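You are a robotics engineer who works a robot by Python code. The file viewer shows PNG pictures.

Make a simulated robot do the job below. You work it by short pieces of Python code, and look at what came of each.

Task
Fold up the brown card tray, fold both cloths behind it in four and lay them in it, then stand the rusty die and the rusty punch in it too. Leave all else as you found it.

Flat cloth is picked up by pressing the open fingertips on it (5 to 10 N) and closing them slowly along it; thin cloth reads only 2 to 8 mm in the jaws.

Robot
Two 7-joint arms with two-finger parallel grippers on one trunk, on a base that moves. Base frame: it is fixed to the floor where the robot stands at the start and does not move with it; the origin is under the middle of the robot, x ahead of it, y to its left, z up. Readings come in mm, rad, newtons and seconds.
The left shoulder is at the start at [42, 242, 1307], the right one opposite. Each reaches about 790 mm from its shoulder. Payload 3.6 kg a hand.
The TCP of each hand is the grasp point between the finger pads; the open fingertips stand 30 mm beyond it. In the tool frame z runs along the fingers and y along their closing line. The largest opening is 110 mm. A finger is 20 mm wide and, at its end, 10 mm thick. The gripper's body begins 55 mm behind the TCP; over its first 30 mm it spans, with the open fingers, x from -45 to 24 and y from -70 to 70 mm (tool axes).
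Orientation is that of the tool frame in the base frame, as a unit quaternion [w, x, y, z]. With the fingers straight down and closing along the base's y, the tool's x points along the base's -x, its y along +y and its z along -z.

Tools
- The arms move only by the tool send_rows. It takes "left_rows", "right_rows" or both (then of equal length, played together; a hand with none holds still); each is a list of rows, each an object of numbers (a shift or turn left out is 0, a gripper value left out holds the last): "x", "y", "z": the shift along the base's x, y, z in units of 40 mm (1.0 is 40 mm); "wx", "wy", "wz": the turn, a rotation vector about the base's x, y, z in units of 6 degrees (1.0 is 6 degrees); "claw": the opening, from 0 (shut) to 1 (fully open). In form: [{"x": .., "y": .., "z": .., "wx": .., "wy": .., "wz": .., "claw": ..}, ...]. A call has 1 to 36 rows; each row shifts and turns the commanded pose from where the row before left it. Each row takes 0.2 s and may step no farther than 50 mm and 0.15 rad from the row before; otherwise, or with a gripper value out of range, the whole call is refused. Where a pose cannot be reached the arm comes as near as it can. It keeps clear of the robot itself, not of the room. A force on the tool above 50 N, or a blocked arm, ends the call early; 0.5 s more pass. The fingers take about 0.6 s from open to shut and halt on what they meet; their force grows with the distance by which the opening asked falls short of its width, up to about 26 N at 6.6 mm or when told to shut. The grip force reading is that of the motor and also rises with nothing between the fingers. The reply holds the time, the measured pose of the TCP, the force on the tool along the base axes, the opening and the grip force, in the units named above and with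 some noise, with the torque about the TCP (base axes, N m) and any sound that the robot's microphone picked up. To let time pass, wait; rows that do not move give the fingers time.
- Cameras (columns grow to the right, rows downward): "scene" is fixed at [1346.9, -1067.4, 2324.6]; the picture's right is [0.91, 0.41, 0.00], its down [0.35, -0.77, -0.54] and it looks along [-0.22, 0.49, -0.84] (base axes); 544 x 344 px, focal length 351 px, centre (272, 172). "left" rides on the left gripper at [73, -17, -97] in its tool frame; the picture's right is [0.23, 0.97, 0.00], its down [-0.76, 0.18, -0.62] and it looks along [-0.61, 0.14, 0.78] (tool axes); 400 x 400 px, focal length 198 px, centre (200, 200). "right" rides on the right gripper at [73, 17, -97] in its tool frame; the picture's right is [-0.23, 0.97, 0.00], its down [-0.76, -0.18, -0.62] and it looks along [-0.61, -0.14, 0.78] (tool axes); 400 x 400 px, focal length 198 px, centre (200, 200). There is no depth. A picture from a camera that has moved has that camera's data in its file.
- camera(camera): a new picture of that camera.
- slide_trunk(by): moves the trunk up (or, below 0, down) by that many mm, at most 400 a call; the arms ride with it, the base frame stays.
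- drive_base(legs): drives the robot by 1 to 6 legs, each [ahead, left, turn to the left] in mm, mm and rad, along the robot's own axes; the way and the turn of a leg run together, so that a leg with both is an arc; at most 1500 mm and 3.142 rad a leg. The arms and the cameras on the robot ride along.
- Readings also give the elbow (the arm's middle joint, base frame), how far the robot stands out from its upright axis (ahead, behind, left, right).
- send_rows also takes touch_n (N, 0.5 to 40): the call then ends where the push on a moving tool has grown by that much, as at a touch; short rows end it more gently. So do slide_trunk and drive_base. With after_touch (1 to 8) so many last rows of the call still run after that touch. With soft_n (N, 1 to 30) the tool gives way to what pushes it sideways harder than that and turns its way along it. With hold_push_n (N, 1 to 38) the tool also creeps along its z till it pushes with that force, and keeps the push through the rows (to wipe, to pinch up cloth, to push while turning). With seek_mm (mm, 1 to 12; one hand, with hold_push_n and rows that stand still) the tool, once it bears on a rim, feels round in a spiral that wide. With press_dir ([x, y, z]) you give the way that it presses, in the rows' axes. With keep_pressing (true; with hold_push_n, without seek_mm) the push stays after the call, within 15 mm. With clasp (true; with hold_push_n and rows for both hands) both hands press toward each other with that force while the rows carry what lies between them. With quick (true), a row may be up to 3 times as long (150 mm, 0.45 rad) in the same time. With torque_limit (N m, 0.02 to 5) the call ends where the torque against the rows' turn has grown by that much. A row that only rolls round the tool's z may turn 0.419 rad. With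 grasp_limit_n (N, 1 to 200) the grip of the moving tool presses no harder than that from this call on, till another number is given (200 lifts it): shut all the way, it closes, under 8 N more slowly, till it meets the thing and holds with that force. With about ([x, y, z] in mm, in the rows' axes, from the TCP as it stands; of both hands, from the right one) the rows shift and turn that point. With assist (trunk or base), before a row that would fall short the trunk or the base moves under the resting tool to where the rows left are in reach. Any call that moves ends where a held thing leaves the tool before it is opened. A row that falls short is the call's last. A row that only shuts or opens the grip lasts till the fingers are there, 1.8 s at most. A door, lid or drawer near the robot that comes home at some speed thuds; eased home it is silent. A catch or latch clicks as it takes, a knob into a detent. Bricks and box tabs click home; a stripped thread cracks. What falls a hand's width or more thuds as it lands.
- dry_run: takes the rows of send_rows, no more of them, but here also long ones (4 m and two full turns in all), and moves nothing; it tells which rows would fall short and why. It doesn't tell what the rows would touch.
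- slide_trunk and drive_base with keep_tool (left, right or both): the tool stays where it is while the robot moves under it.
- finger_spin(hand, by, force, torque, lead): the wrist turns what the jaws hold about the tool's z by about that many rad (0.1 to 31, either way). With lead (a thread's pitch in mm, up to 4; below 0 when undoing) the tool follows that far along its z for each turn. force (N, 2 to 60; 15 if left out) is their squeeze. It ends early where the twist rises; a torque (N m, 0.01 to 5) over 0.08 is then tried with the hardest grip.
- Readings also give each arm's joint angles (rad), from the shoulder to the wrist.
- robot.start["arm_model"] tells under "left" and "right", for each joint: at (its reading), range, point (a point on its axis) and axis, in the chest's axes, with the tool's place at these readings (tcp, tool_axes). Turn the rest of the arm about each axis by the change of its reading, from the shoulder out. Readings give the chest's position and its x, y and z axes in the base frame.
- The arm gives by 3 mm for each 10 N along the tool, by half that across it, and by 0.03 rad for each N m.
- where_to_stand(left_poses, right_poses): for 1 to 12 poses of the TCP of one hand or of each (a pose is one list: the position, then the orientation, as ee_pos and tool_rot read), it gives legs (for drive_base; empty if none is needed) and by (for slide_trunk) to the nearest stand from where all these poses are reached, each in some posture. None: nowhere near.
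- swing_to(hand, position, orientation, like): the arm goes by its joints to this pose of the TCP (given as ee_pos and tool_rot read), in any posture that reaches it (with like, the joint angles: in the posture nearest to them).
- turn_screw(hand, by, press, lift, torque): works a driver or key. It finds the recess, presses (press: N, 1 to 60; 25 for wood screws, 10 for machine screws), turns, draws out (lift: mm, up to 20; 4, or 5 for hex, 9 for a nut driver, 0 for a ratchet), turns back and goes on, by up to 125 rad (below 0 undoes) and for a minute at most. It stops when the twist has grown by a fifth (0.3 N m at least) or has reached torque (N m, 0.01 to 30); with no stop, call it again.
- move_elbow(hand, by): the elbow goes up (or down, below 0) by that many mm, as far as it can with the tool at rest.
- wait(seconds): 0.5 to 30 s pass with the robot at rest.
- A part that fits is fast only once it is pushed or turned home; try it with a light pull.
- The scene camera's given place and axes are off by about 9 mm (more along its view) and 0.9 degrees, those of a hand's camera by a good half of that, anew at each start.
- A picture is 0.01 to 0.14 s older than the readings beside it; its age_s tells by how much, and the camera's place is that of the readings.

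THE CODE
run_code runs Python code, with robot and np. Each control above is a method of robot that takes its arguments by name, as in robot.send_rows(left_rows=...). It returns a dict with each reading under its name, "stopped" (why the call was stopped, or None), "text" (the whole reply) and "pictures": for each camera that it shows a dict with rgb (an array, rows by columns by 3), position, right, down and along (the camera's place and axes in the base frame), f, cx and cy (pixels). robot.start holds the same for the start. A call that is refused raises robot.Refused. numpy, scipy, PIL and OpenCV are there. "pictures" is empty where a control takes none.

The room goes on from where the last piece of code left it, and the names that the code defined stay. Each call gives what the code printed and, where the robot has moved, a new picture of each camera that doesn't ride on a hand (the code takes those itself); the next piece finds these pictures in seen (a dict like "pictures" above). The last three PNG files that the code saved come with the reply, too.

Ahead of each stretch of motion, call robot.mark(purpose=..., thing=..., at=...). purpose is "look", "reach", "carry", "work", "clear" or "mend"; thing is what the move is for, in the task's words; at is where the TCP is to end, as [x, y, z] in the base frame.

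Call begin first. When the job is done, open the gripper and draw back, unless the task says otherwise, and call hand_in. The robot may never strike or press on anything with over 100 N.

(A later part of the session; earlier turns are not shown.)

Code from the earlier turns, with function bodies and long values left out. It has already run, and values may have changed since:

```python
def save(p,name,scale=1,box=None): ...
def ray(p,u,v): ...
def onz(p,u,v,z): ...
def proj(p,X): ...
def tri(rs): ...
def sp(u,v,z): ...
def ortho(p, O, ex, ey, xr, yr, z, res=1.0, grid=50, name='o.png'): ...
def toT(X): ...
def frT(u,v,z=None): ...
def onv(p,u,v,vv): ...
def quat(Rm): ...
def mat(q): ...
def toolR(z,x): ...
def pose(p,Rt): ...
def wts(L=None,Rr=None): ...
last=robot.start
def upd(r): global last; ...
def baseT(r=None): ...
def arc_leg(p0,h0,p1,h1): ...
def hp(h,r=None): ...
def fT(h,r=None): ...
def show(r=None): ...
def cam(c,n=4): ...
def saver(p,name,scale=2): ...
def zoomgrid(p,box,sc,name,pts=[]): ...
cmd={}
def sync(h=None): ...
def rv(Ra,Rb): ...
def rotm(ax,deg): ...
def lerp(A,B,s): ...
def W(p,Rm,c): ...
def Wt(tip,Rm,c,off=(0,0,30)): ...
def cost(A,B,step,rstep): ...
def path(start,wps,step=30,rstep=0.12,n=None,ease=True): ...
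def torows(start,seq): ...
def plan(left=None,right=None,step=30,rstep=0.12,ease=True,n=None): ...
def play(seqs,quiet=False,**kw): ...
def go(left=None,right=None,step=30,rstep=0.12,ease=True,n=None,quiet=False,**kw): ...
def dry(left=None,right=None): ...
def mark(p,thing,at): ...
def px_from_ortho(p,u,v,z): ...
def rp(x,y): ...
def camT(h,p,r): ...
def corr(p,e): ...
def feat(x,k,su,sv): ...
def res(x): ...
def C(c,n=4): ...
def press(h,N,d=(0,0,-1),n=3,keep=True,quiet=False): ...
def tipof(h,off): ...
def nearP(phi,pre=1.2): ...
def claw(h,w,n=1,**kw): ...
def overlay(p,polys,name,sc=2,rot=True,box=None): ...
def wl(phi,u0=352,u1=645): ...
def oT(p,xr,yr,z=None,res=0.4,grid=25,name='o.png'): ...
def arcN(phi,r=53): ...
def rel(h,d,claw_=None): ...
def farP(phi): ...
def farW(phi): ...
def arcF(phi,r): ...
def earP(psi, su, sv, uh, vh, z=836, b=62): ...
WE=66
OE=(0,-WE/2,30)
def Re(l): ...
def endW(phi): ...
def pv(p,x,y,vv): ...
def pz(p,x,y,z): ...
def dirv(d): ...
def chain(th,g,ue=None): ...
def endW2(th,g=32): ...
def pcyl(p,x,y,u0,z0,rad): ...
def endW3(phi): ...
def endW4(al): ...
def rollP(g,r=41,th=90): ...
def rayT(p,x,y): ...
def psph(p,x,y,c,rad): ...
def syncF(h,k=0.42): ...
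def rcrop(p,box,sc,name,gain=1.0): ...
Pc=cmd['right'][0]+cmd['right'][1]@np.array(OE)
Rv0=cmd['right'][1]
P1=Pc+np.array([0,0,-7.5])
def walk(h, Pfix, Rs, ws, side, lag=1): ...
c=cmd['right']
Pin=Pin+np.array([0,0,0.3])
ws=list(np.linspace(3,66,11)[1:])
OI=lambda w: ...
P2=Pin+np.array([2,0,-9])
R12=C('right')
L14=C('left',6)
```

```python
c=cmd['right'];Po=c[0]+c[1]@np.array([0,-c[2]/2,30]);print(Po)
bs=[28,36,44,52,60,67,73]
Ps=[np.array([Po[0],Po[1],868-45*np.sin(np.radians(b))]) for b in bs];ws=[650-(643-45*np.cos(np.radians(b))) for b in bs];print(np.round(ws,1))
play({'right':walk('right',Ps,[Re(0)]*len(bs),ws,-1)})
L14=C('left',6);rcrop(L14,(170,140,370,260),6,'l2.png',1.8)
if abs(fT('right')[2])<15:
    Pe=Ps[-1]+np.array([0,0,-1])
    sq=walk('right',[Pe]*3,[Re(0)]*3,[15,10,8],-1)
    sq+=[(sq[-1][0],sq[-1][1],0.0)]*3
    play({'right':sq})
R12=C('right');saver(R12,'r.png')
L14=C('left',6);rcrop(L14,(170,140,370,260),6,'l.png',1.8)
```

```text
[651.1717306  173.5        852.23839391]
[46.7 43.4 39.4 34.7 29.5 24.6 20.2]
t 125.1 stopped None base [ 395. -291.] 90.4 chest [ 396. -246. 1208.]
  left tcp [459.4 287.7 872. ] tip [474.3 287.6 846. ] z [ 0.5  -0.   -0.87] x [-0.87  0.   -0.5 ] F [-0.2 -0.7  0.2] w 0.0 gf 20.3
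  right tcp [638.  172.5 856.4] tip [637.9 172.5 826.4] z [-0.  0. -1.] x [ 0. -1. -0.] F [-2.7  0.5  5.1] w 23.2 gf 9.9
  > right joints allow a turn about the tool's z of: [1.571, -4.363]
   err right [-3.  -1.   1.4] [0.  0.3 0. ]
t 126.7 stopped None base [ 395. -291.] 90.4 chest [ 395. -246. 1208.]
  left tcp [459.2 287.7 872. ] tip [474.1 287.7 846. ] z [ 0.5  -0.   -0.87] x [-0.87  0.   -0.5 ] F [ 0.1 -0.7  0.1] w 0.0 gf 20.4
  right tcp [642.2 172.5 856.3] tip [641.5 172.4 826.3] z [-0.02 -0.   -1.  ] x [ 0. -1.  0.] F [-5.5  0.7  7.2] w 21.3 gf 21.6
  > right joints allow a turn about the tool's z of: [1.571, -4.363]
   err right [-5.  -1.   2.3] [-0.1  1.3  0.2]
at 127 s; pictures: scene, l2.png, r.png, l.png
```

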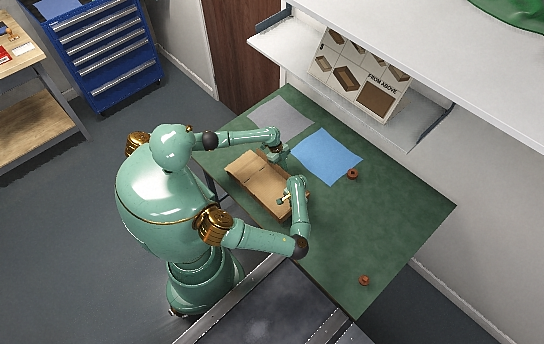

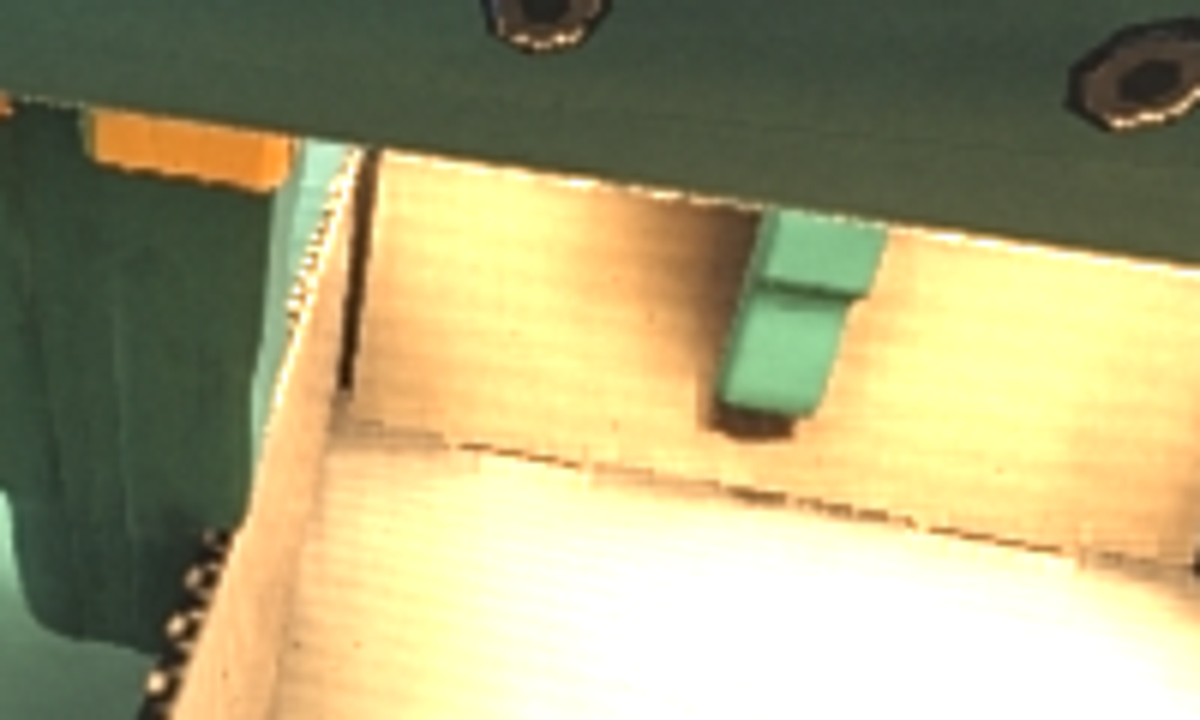

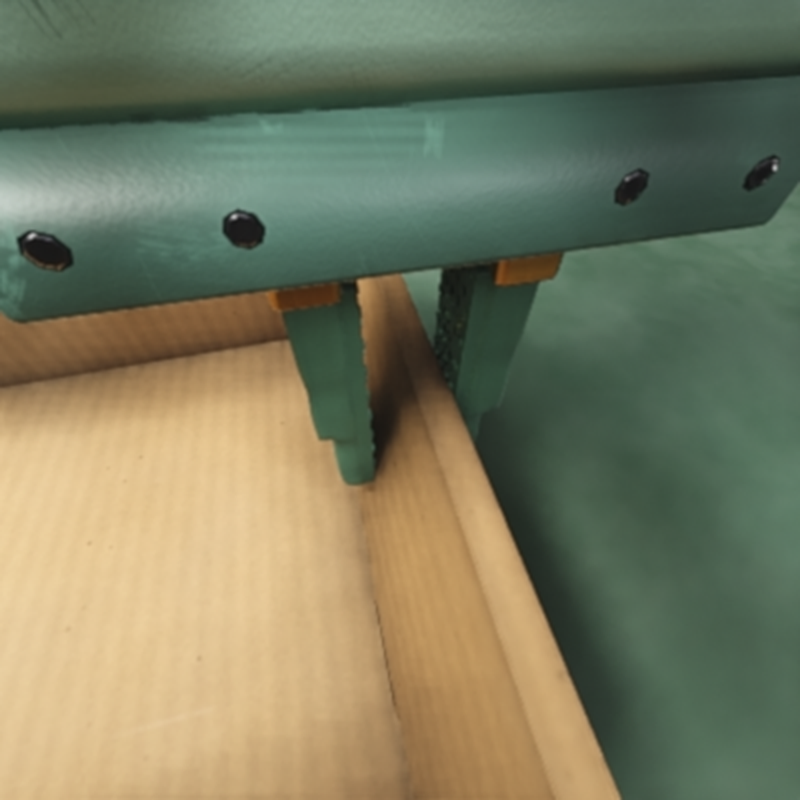

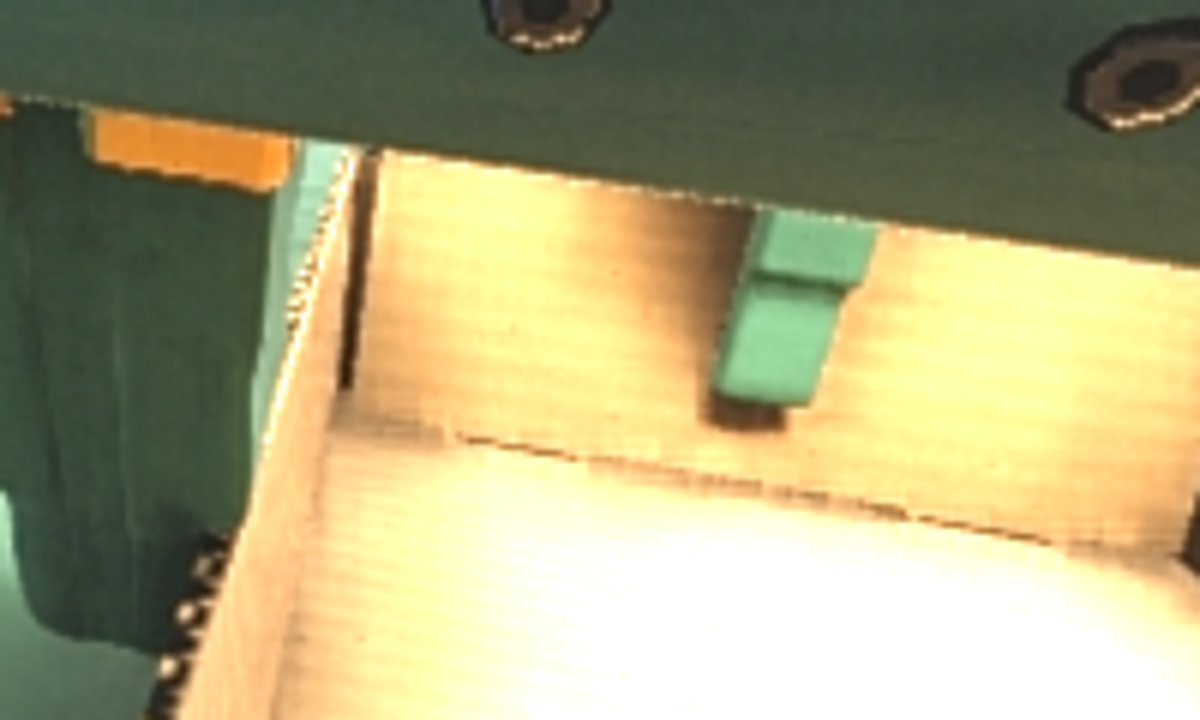

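```python
L14=C('left',10);oT(L14,(560,700),(60,300),res=0.25,name='l3.png')
R12=C('right',10);oT(R12,(560,700),(40,300),z=803.5,res=0.25,name='r3.png');oT(R12,(560,700),(60,260),z=867,res=0.25,name='r4.png')
print(toT(R12['position']),toT(L14['position']));print(last['text'])
```

```text
[625.94424136 104.70539858 946.20873615] [360.64303227 267.44390247 920.23127859]
t: 126.7
left_ee_pos: [1001.2, -143.3, 872.0]
left_tool_rot: [0.252, 0.189, 0.948, -0.05]
left_force: [-0.2, -0.7, 0.1]
left_mean force: [-0.37, -0.69, 0.0]
left_moment: [0.06, 0.01, 0.03]
left_gripper_width: 0.0
left_grasp_force: 20.4
left_joint angles: [1.141, -0.122, -0.857, 0.721, 1.522, -1.525, -0.567]
left_elbow: [679.1, -275.1, 1059.0]
right_ee_pos: [1126.4, -319.6, 856.3]
right_tool_rot: [-0.007, -0.557, 0.83, 0.009]
right_force: [-4.8, 2.7, 7.2]
right_mean force: [-4.72, 2.54, 7.21]
right_moment: [0.25, 0.53, 0.02]
right_gripper_width: 21.3
right_grasp_force: 21.6
right_joint angles: [1.035, 0.827, -1.183, 1.758, 1.714, -1.826, 1.431]
right_elbow: [1237.0, -589.0, 1071.9]
right joints allow a turn about the tool's z of: [1.571, -4.363]
trunk travel left (down, up): [-322.0, 441.0]
robot x, y, heading: [721.0, -653.5, 1.186]
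stands out: [640.0, 310.0, 300.0, 530.0]
chest position: [738.5, -611.9, 1208.4]
chest axes: [[0.3722, 0.9192, -0.129], [-0.9269, 0.3752, -0.0006], [0.0479, 0.1197, 0.9916]]
at 127 s; pictures: l3.png, r3.png, r4.png
```

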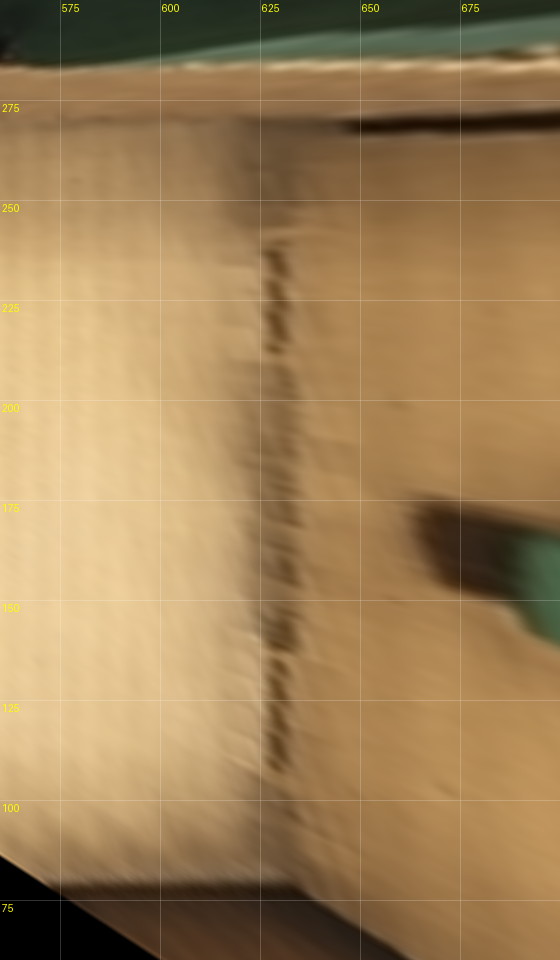

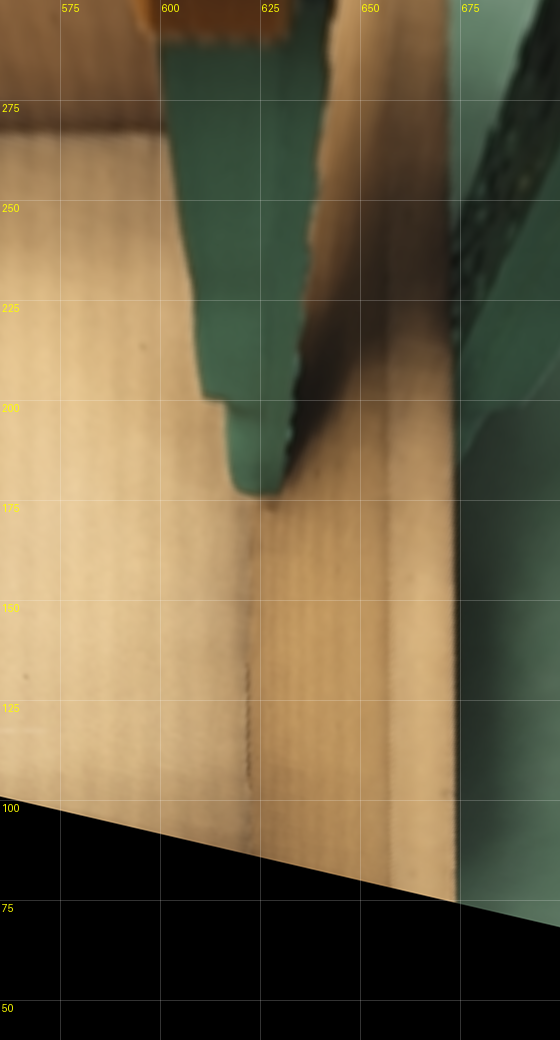

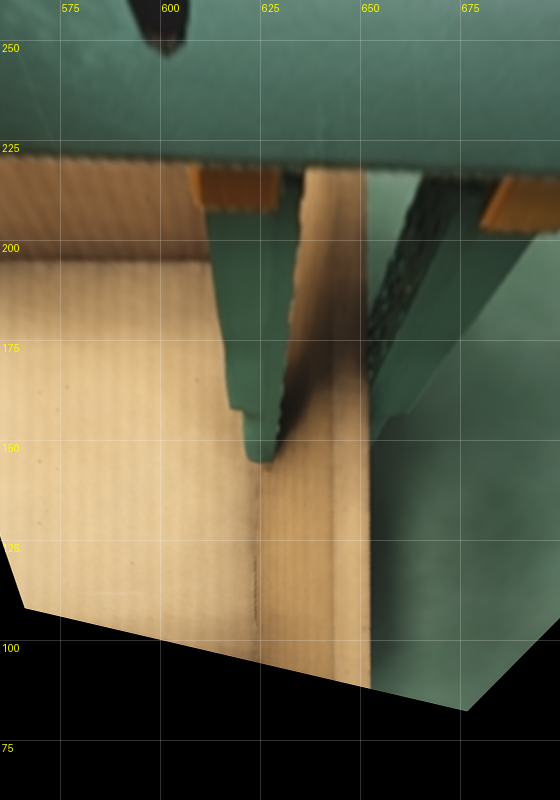

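```python
def strad(A,lean,w,wc=None,dep=54):
    q=Wt(A,Re(lean),w,(0,-w/2,30-dep));return (q[0],q[1],float(w if wc is None else wc))
A=np.array([653.5,173.5,864.0])
sq=[strad(A,0,22,24,39),strad(A,0,23,25,39),strad(A,-2,27,28,44),strad(A,-5,32,33,50),strad(A,-8,36,37,55),strad(A,-8,37,37,55)]
play({'right':sq})
print(tipof('right',OI(37)))
L14=C('left',6);rcrop(L14,(170,140,370,260),6,'l2.png',1.5)
A=np.array([652.0,173.5,863.5])
sq=[strad(A,-8,34,30,55),strad(A,-7,30,22,55),strad(A,-5.5,25,15,55),strad(A,-4,20,8,55),strad(A,-2.5,15,0,55),strad(A,-1,11,0,55),strad(A,0,9,0,55),strad(A,0,9,0,55)]
play({'right':sq})
R12=C('right');saver(R12,'r.png')
L14=C('left',6);rcrop(L14,(170,140,370,260),6,'l.png',1.5)
```

```text
t 128.4 stopped None base [ 395. -291.] 90.4 chest [ 396. -246. 1208.]
  left tcp [459.9 287.7 871.9] tip [474.8 287.6 845.9] z [ 0.5  -0.   -0.87] x [-0.87  0.   -0.5 ] F [-0.2 -0.7  0.1] w 0.0 gf 20.9
  right tcp [637.7 172.7 838. ] tip [641.8 172.7 808.3] z [ 0.14 -0.   -0.99] x [ 0. -1.  0.] F [ 2.4 -0.1  6. ] w 38.4 gf 4.6
  > right joints allow a turn about the tool's z of: [1.396, -4.538]
   err right [-1.  -0.8  1.3] [-0.   0.1  0.1]
[623.42954253 172.63090686 805.75388634]
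t 130.3 stopped None base [ 395. -291.] 90.4 chest [ 396. -245. 1208.]
  left tcp [459.7 288.  871.8] tip [474.5 287.9 845.7] z [ 0.5  -0.   -0.87] x [-0.87 -0.   -0.5 ] F [-0.6 -0.6  0.2] w 0.0 gf 20.4
  right tcp [646.  172.6 837.4] tip [646.2 172.5 807.4] z [ 0. -0. -1.] x [ 0. -1.  0.] F [ 0.2 -0.2  0.1] w 8.7 gf 25.6
  > right joints allow a turn about the tool's z of: [1.571, -4.363]
   err right [-1.5 -0.9 -1.1] [-0.  -0.3  0.1]
at 130 s; pictures: scene, l2.png, r.png, l.png
```

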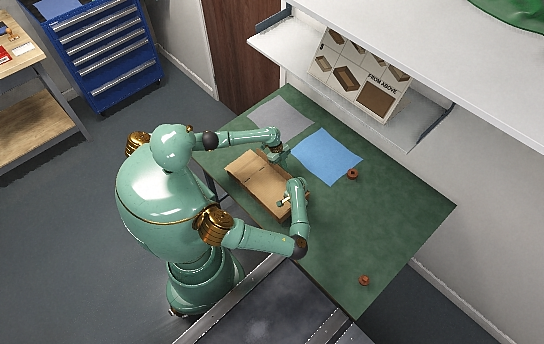

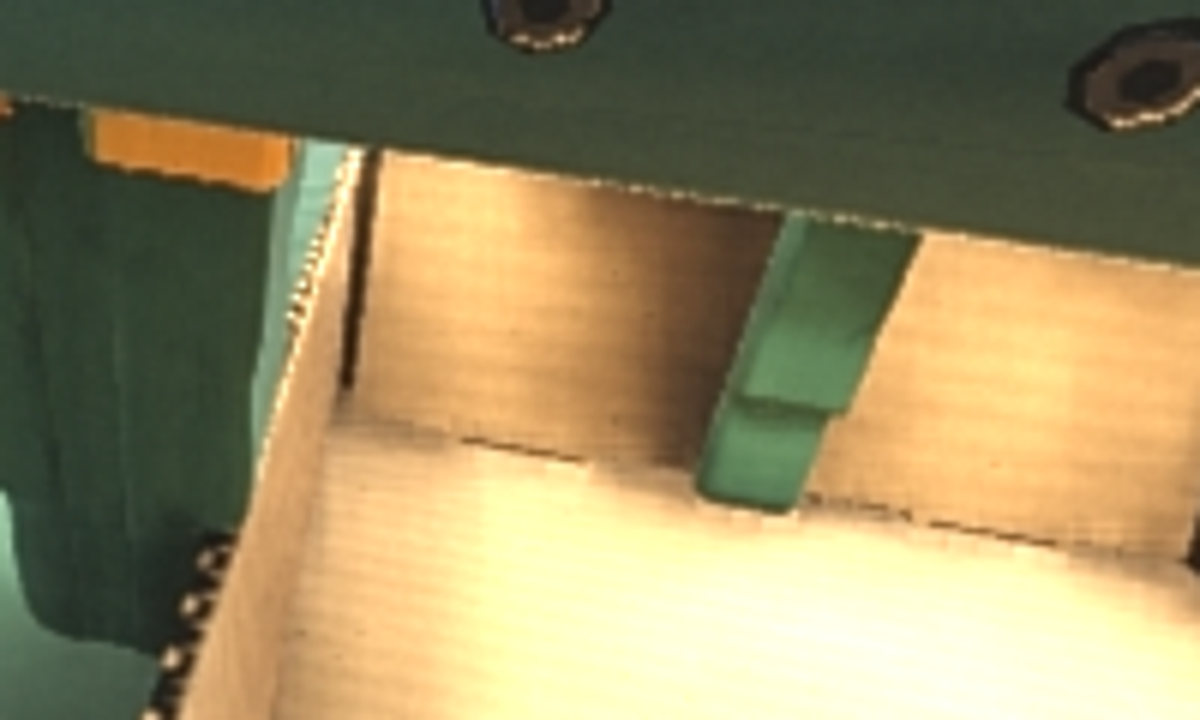

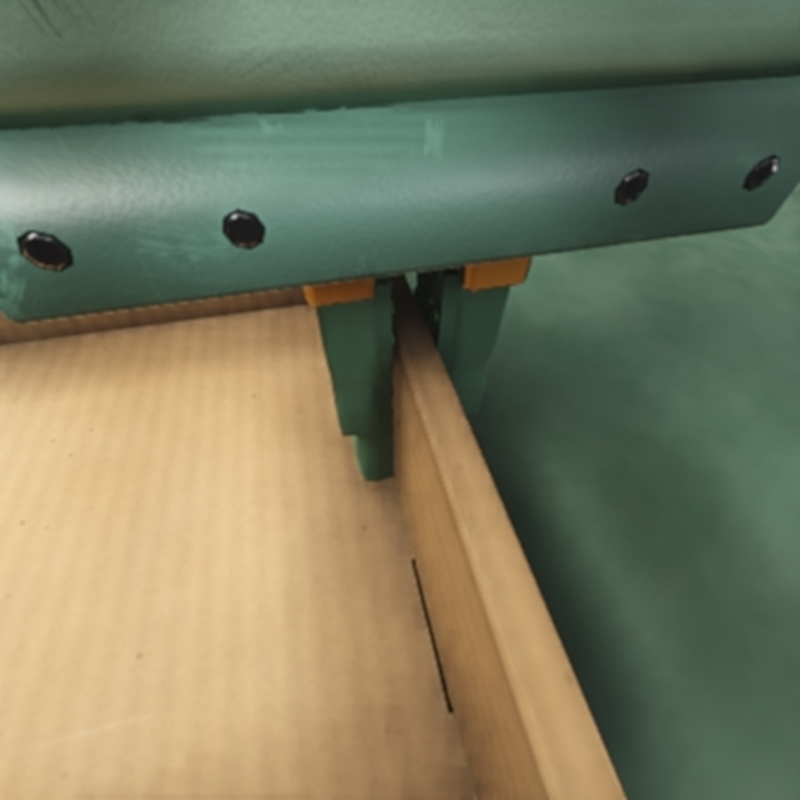

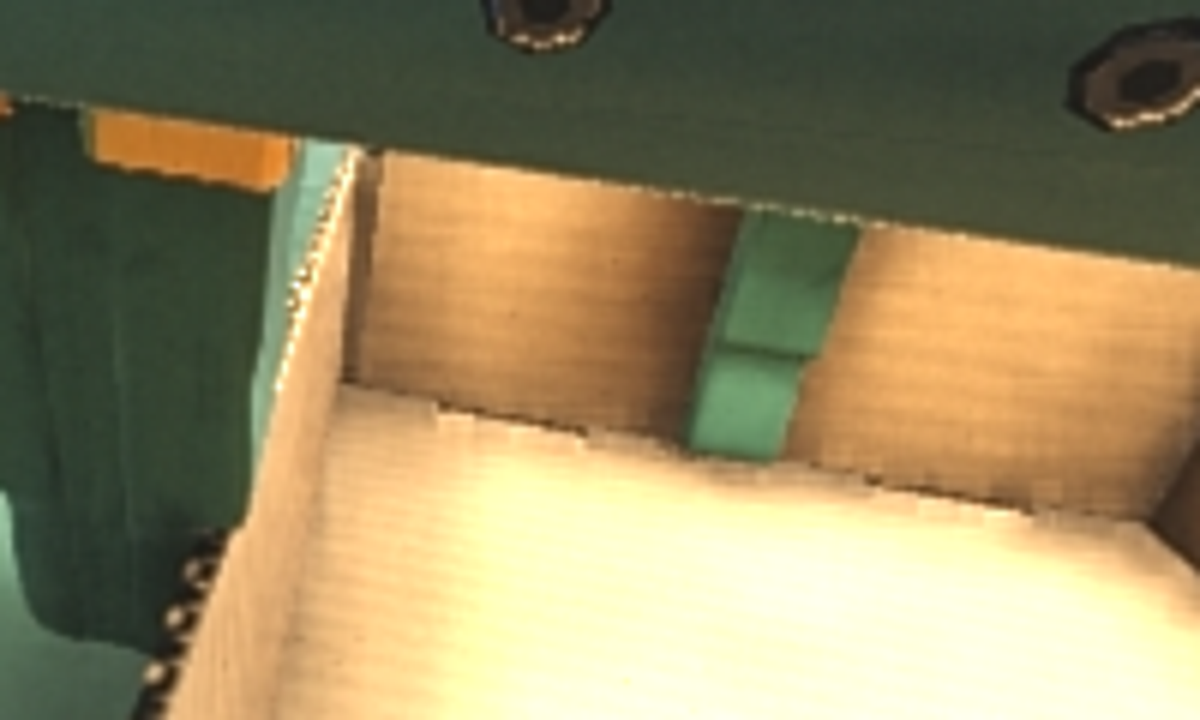

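```python
print(last['text'])
R12=C('right',12);rcrop(R12,(180,250,280,400),8,'r.png',1.2)
L14=C('left',12);rcrop(L14,(220,190,370,240),9,'l.png',1.2)
oT(R12,(600,700),(60,200),z=803.5,res=0.15,name='r3.png')
```

```text
t: 130.3
left_ee_pos: [1001.8, -143.2, 871.8]
left_tool_rot: [0.251, 0.188, 0.948, -0.051]
left_force: [-0.8, -0.3, 0.2]
left_moment: [0.06, -0.05, 0.04]
left_gripper_width: 0.0
left_grasp_force: 20.4
left_joint angles: [1.141, -0.122, -0.857, 0.723, 1.522, -1.525, -0.567]
left_elbow: [679.1, -275.0, 1059.0]
right_ee_pos: [1130.0, -321.0, 837.4]
right_tool_rot: [0.001, -0.557, 0.831, -0.002]
right_force: [0.1, -0.3, 0.1]
right_moment: [-0.01, 0.15, 0.01]
right_gripper_width: 8.7
right_grasp_force: 25.6
right_joint angles: [1.011, 0.812, -1.203, 1.726, 1.656, -1.801, 1.414]
right_elbow: [1232.9, -588.8, 1065.0]
right joints allow a turn about the tool's z of: [1.571, -4.363]
trunk travel left (down, up): [-322.0, 441.0]
robot x, y, heading: [721.0, -653.5, 1.186]
stands out: [640.0, 310.0, 300.0, 520.0]
chest position: [739.3, -611.8, 1208.4]
chest axes: [[0.3722, 0.9191, -0.1294], [-0.9269, 0.3753, 0.0001], [0.0486, 0.1199, 0.9916]]
at 130 s; pictures: r.png, l.png, r3.png
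```

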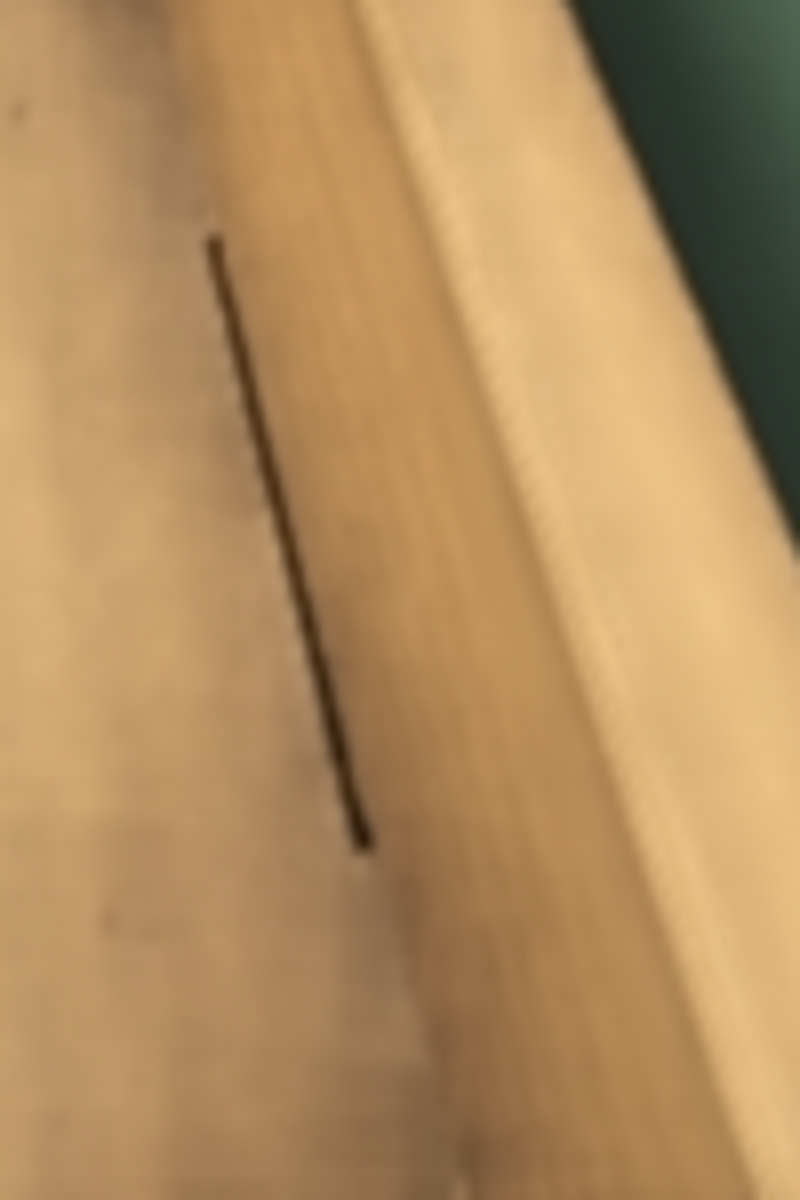

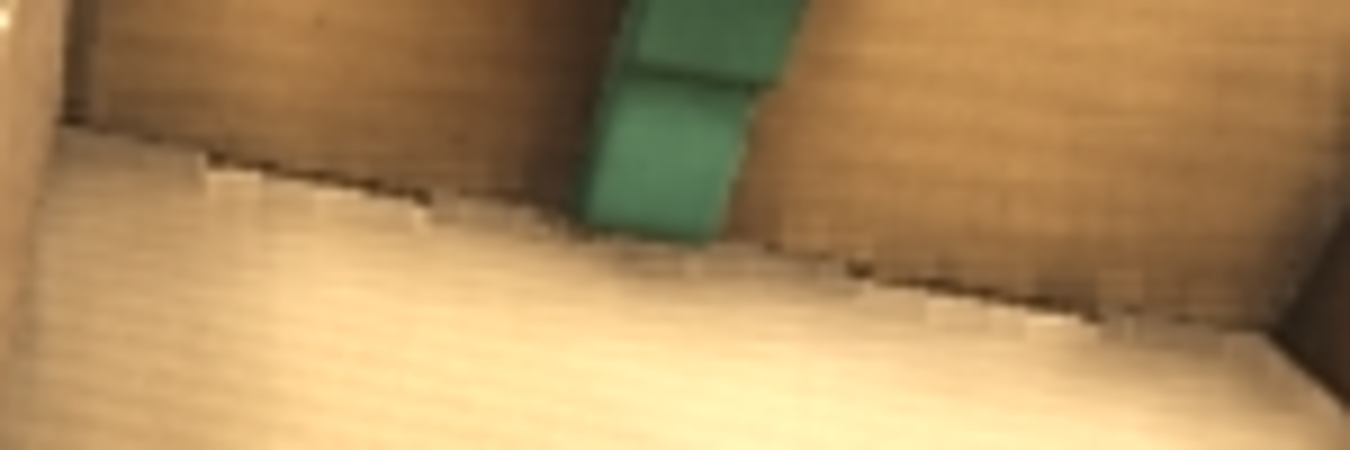

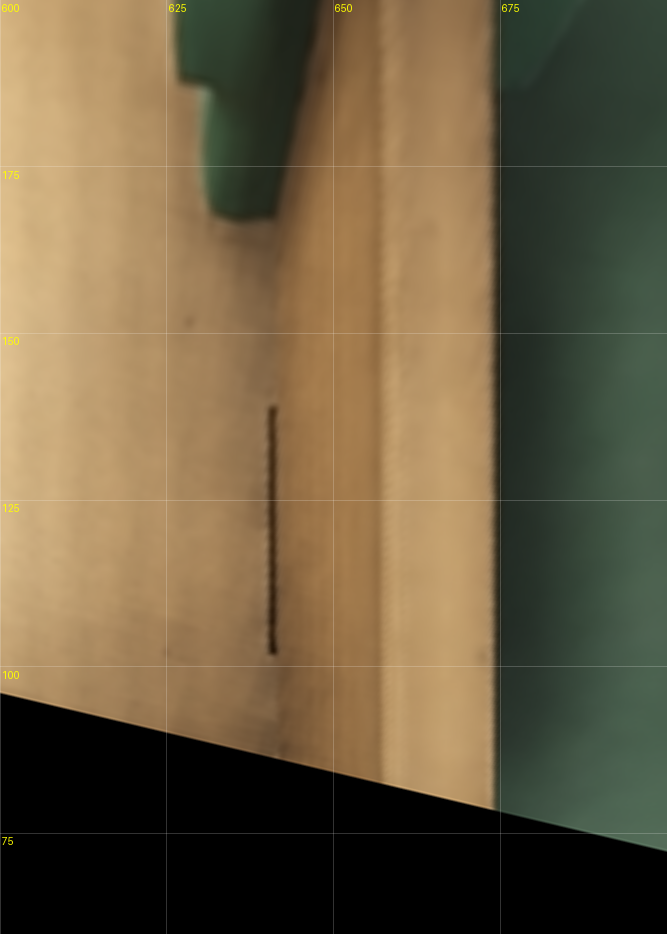

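```python
r=claw('right',12.5,3);show()
R12=C('right',8);rcrop(R12,(180,250,280,400),6,'r.png',1.2)
L14=C('left',8);rcrop(L14,(220,150,370,240),8,'l.png',1.2)
```

```text
t 131.1 stopped None base [ 395. -291.] 90.4 chest [ 396. -245. 1208.]
  left tcp [459.8 288.  871.8] tip [474.6 288.  845.7] z [ 0.5  -0.   -0.87] x [-0.87 -0.   -0.5 ] F [-0.1 -0.5  0.1] w 0.0 gf 20.3
  right tcp [645.6 172.4 837.9] tip [645.7 172.3 807.9] z [ 0. -0. -1.] x [ 0. -1.  0.] F [-0.1  0.3 -0.3] w 12.7 gf 0.0
  > right joints allow a turn about the tool's z of: [1.571, -4.363]
at 131 s; pictures: scene, r.png, l.png
```

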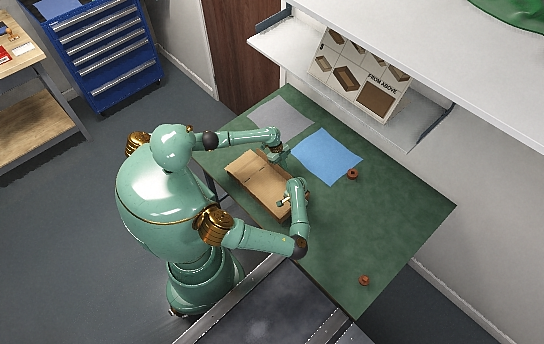

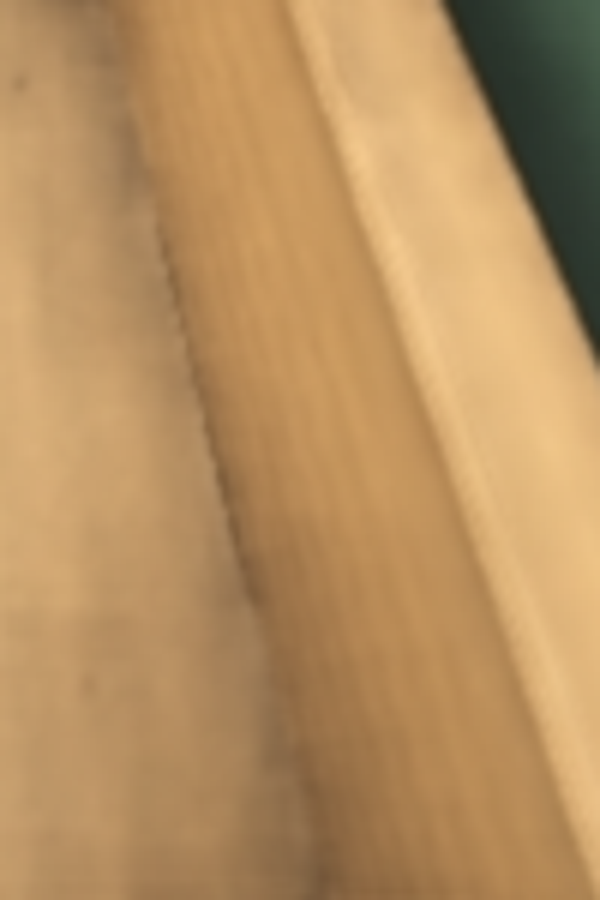

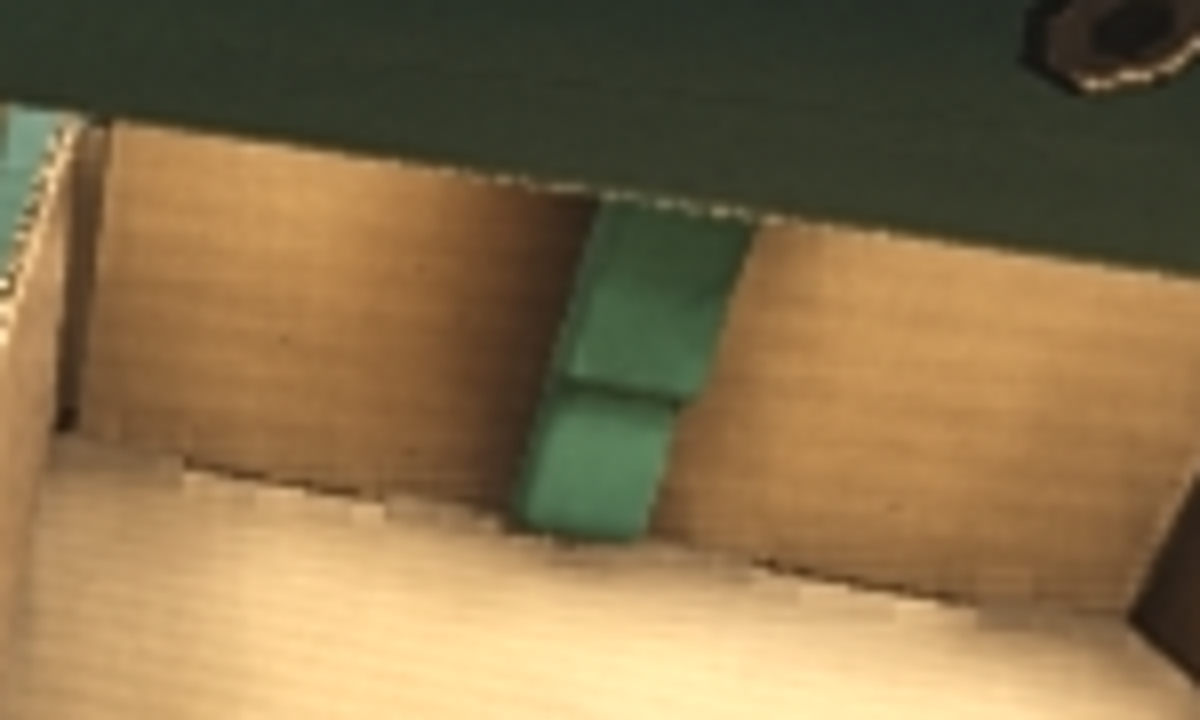

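```python
mark('work','brown card tray right inner wall top',(644,172,897))
sync('right');cmd['right']=(cmd['right'][0],cmd['right'][1],12.5)
go(right=[Wt((646,172.4,815),Re(0),17),Wt((646,172.4,876),Re(0),17),Wt((643,172.4,879),Re(0),0),Wt((643,172.4,872),Re(0),0)],step=18)
R12=C('right',4);saver(R12,'r2.png')
go(right=[Wt((643,172.4,855),Re(0),0)],step=1.5,ease=False,touch_n=20)
print(last['text'])
R12=C('right',8);saver(R12,'r.png')
L14=C('left',8);rcrop(L14,(220,150,370,240),8,'l.png',1.2)
```

```text
t 133.4 stopped None base [ 395. -291.] 90.4 chest [ 396. -245. 1208.]
  left tcp [459.7 287.9 871.7] tip [474.6 287.8 845.6] z [ 0.5  -0.   -0.87] x [-0.87 -0.   -0.5 ] F [-0.2 -0.6  0.1] w 0.0 gf 20.8
  right tcp [643.4 172.8 901.7] tip [643.3 172.8 871.7] z [-0.  0. -1.] x [-0. -1. -0.] F [ 0.  -0.1 -0.2] w 0.0 gf 20.0
  > right joints allow a turn about the tool's z of: [1.396, -4.887]
   err right [ 0.4  0.4 -0.3] [ 0.2  0.  -0.2]
t 136.0 stopped stopped in row 10 (right hand): the force on the tool changed by as much as was asked; the commanded pose now lies on the row's line, as far along as the tool got base [ 395. -291.] 90.4 chest [ 396. -246. 1208.]
  left tcp [459.9 287.8 871.3] tip [474.8 287.7 845.3] z [ 0.5  -0.   -0.87] x [-0.87  0.   -0.5 ] F [-0.1 -1.   0.3] w 0.0 gf 20.7
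  right tcp [644.2 174.2 898.5] tip [644.2 174.2 868.5] z [ 0.  0. -1.] x [ 0. -1. -0.] F [ 0.3 -0.4  2.7] w 0.0 gf 20.8
  > right joints allow a turn about the tool's z of: [1.396, -4.712]
  > stopped in row 10 (right hand): the force on the tool changed by as much as was asked; the commanded pose now lies on the row's line, as far along as the tool got
   err right [ 1.2  1.8 13.5] [ 0.1 -0.1  0. ]
t: 136.0
left_ee_pos: [1001.9, -143.5, 871.3]
left_tool_rot: [0.252, 0.189, 0.948, -0.05]
left_force: [-0.5, -0.9, 0.3]
left_moment: [0.09, -0.02, 0.06]
left_gripper_width: 0.0
left_grasp_force: 20.7
left_joint angles: [1.141, -0.124, -0.857, 0.721, 1.522, -1.524, -0.569]
left_elbow: [680.0, -275.0, 1059.1]
right_ee_pos: [1128.9, -318.8, 898.5]
right_tool_rot: [0.001, -0.556, 0.831, 0.0]
right_force: [0.1, -0.5, 2.7]
right_moment: [-0.03, -0.03, 0.0]
right_gripper_width: 0.0
right_grasp_force: 20.8
right_joint angles: [1.141, 0.855, -1.208, 1.82, 1.831, -1.932, 1.531]
right_elbow: [1245.9, -583.9, 1095.0]
right joints allow a turn about the tool's z of: [1.396, -4.712]
trunk travel left (down, up): [-322.0, 441.0]
robot x, y, heading: [720.9, -653.5, 1.186]
stands out: [640.0, 310.0, 300.0, 530.0]
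chest position: [739.2, -612.0, 1208.3]
chest axes: [[0.372, 0.9192, -0.1292], [-0.927, 0.3751, 0.0001], [0.0486, 0.1198, 0.9916]]
stopped in row 10 (right hand): the force on the tool changed by as much as was asked; the commanded pose now lies on the row's line, as far along as the tool got
at 136 s; pictures: scene, r2.png, r.png, l.png
```

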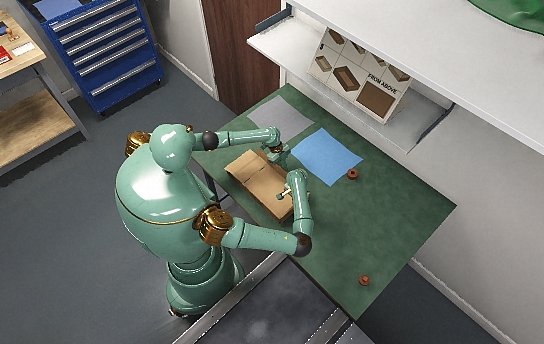

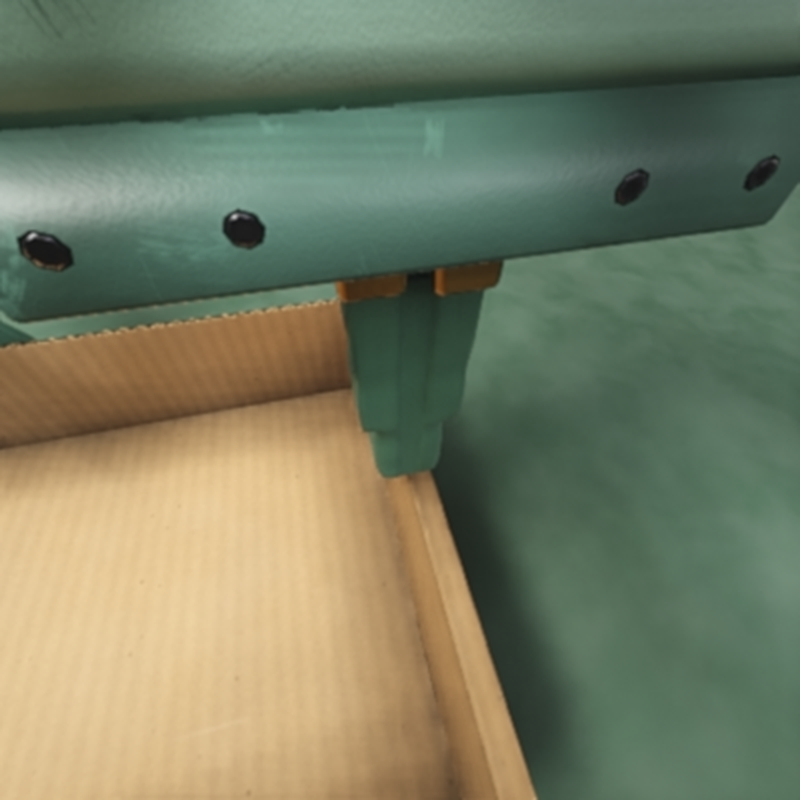

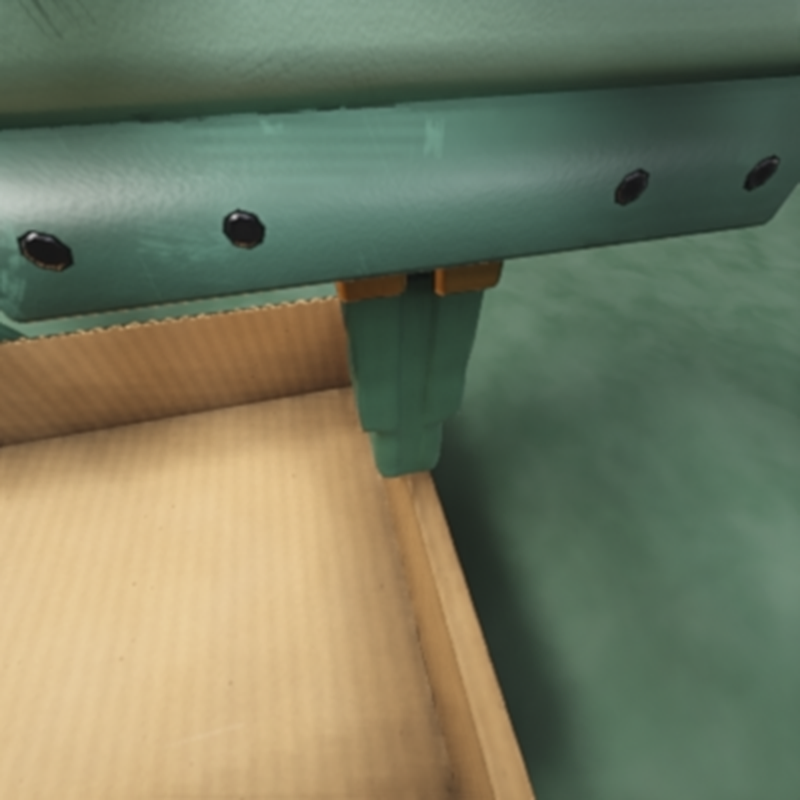

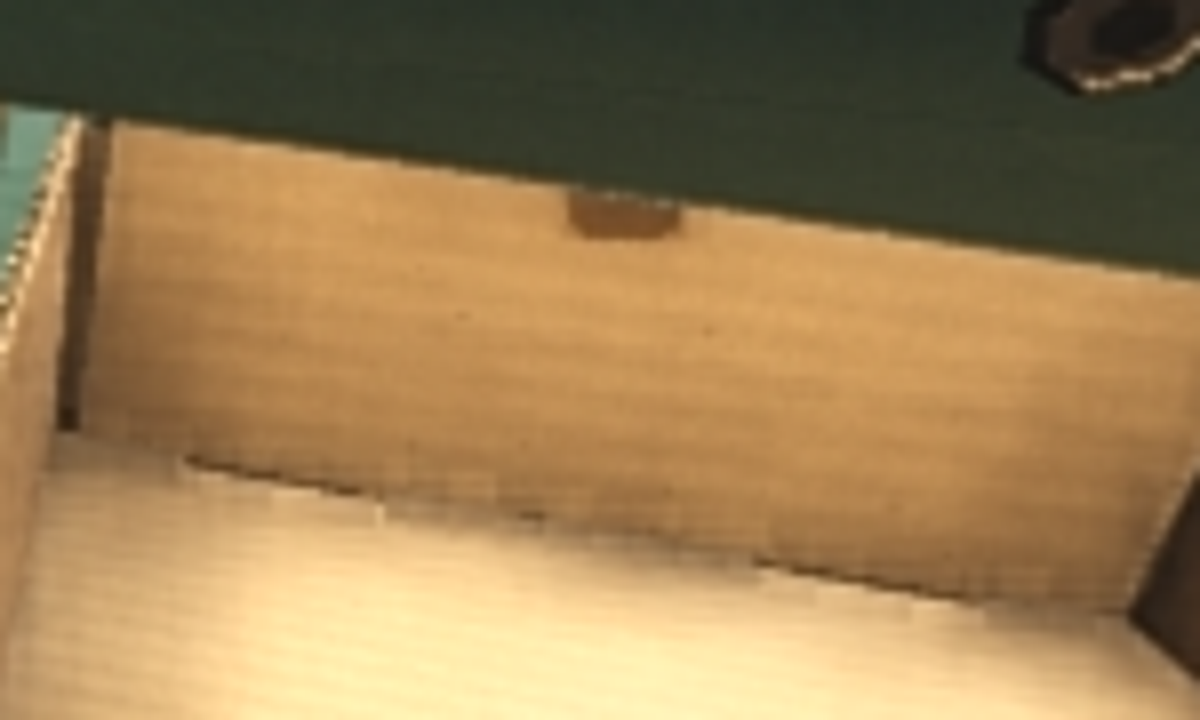

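```python
print([k for k in last.keys()])
print(r.keys()); print(r['text'])
R12=C('right',12);rcrop(R12,(170,220,290,400),6,'r.png',1.1)
oT(R12,(620,680),(90,190),z=867.5,res=0.1,grid=10,name='r3.png')
S3=C('scene',10);save(S3,'s.png',8,(215,140,335,245))
```

```text
['stopped', 'text', 't', 'left_ee_pos', 'left_tool_rot', 'left_force', 'left_moment', 'left_gripper_width', 'left_grasp_force', 'left_joint angles', 'left_elbow', 'right_ee_pos', 'right_tool_rot', 'right_force', 'right_moment', 'right_gripper_width', 'right_grasp_force', 'right_joint angles', 'right_elbow', "right joints allow a turn about the tool's z of", 'trunk travel left (down, up)', 'robot x, y, heading', 'stands out', 'chest position', 'chest axes', 'stopped in row 10 (right hand)', 'pictures']
dict_keys(['stopped', 'text', 't', 'left_ee_pos', 'left_tool_rot', 'left_force', 'left_mean force', 'left_moment', 'left_gripper_width', 'left_grasp_force', 'left_joint angles', 'left_elbow', 'right_ee_pos', 'right_tool_rot', 'right_force', 'right_mean force', 'right_moment', 'right_gripper_width', 'right_grasp_force', 'right_joint angles', 'right_elbow', "right joints allow a turn about the tool's z of", 'trunk travel left (down, up)', 'robot x, y, heading', 'stands out', 'chest position', 'chest axes', 'pictures'])
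t: 131.1
left_ee_pos: [1001.9, -143.2, 871.8]
left_tool_rot: [0.251, 0.188, 0.948, -0.051]
left_force: [-0.3, -0.4, 0.1]
left_mean force: [-0.4, -0.48, 0.17]
left_moment: [0.05, -0.03, 0.04]
left_gripper_width: 0.0
left_grasp_force: 20.3
left_joint angles: [1.141, -0.122, -0.857, 0.723, 1.522, -1.525, -0.567]
left_elbow: [680.0, -275.1, 1059.0]
right_ee_pos: [1129.5, -321.0, 837.9]
right_tool_rot: [0.0, -0.557, 0.831, -0.002]
right_force: [0.0, 0.3, -0.3]
right_mean force: [-0.06, 0.06, -0.09]
right_moment: [-0.05, -0.01, 0.0]
right_gripper_width: 12.7
right_grasp_force: 0.0
right_joint angles: [1.012, 0.812, -1.203, 1.728, 1.658, -1.803, 1.417]
right_elbow: [1233.1, -587.9, 1065.0]
right joints allow a turn about the tool's z of: [1.571, -4.363]
trunk travel left (down, up): [-322.0, 441.0]
robot x, y, heading: [721.0, -653.5, 1.186]
stands out: [640.0, 310.0, 300.0, 520.0]
chest position: [739.4, -611.8, 1208.4]
chest axes: [[0.3721, 0.9191, -0.1294], [-0.9269, 0.3753, 0.0002], [0.0487, 0.1199, 0.9916]]
at 136 s; pictures: r.png, r3.png, s.png
```

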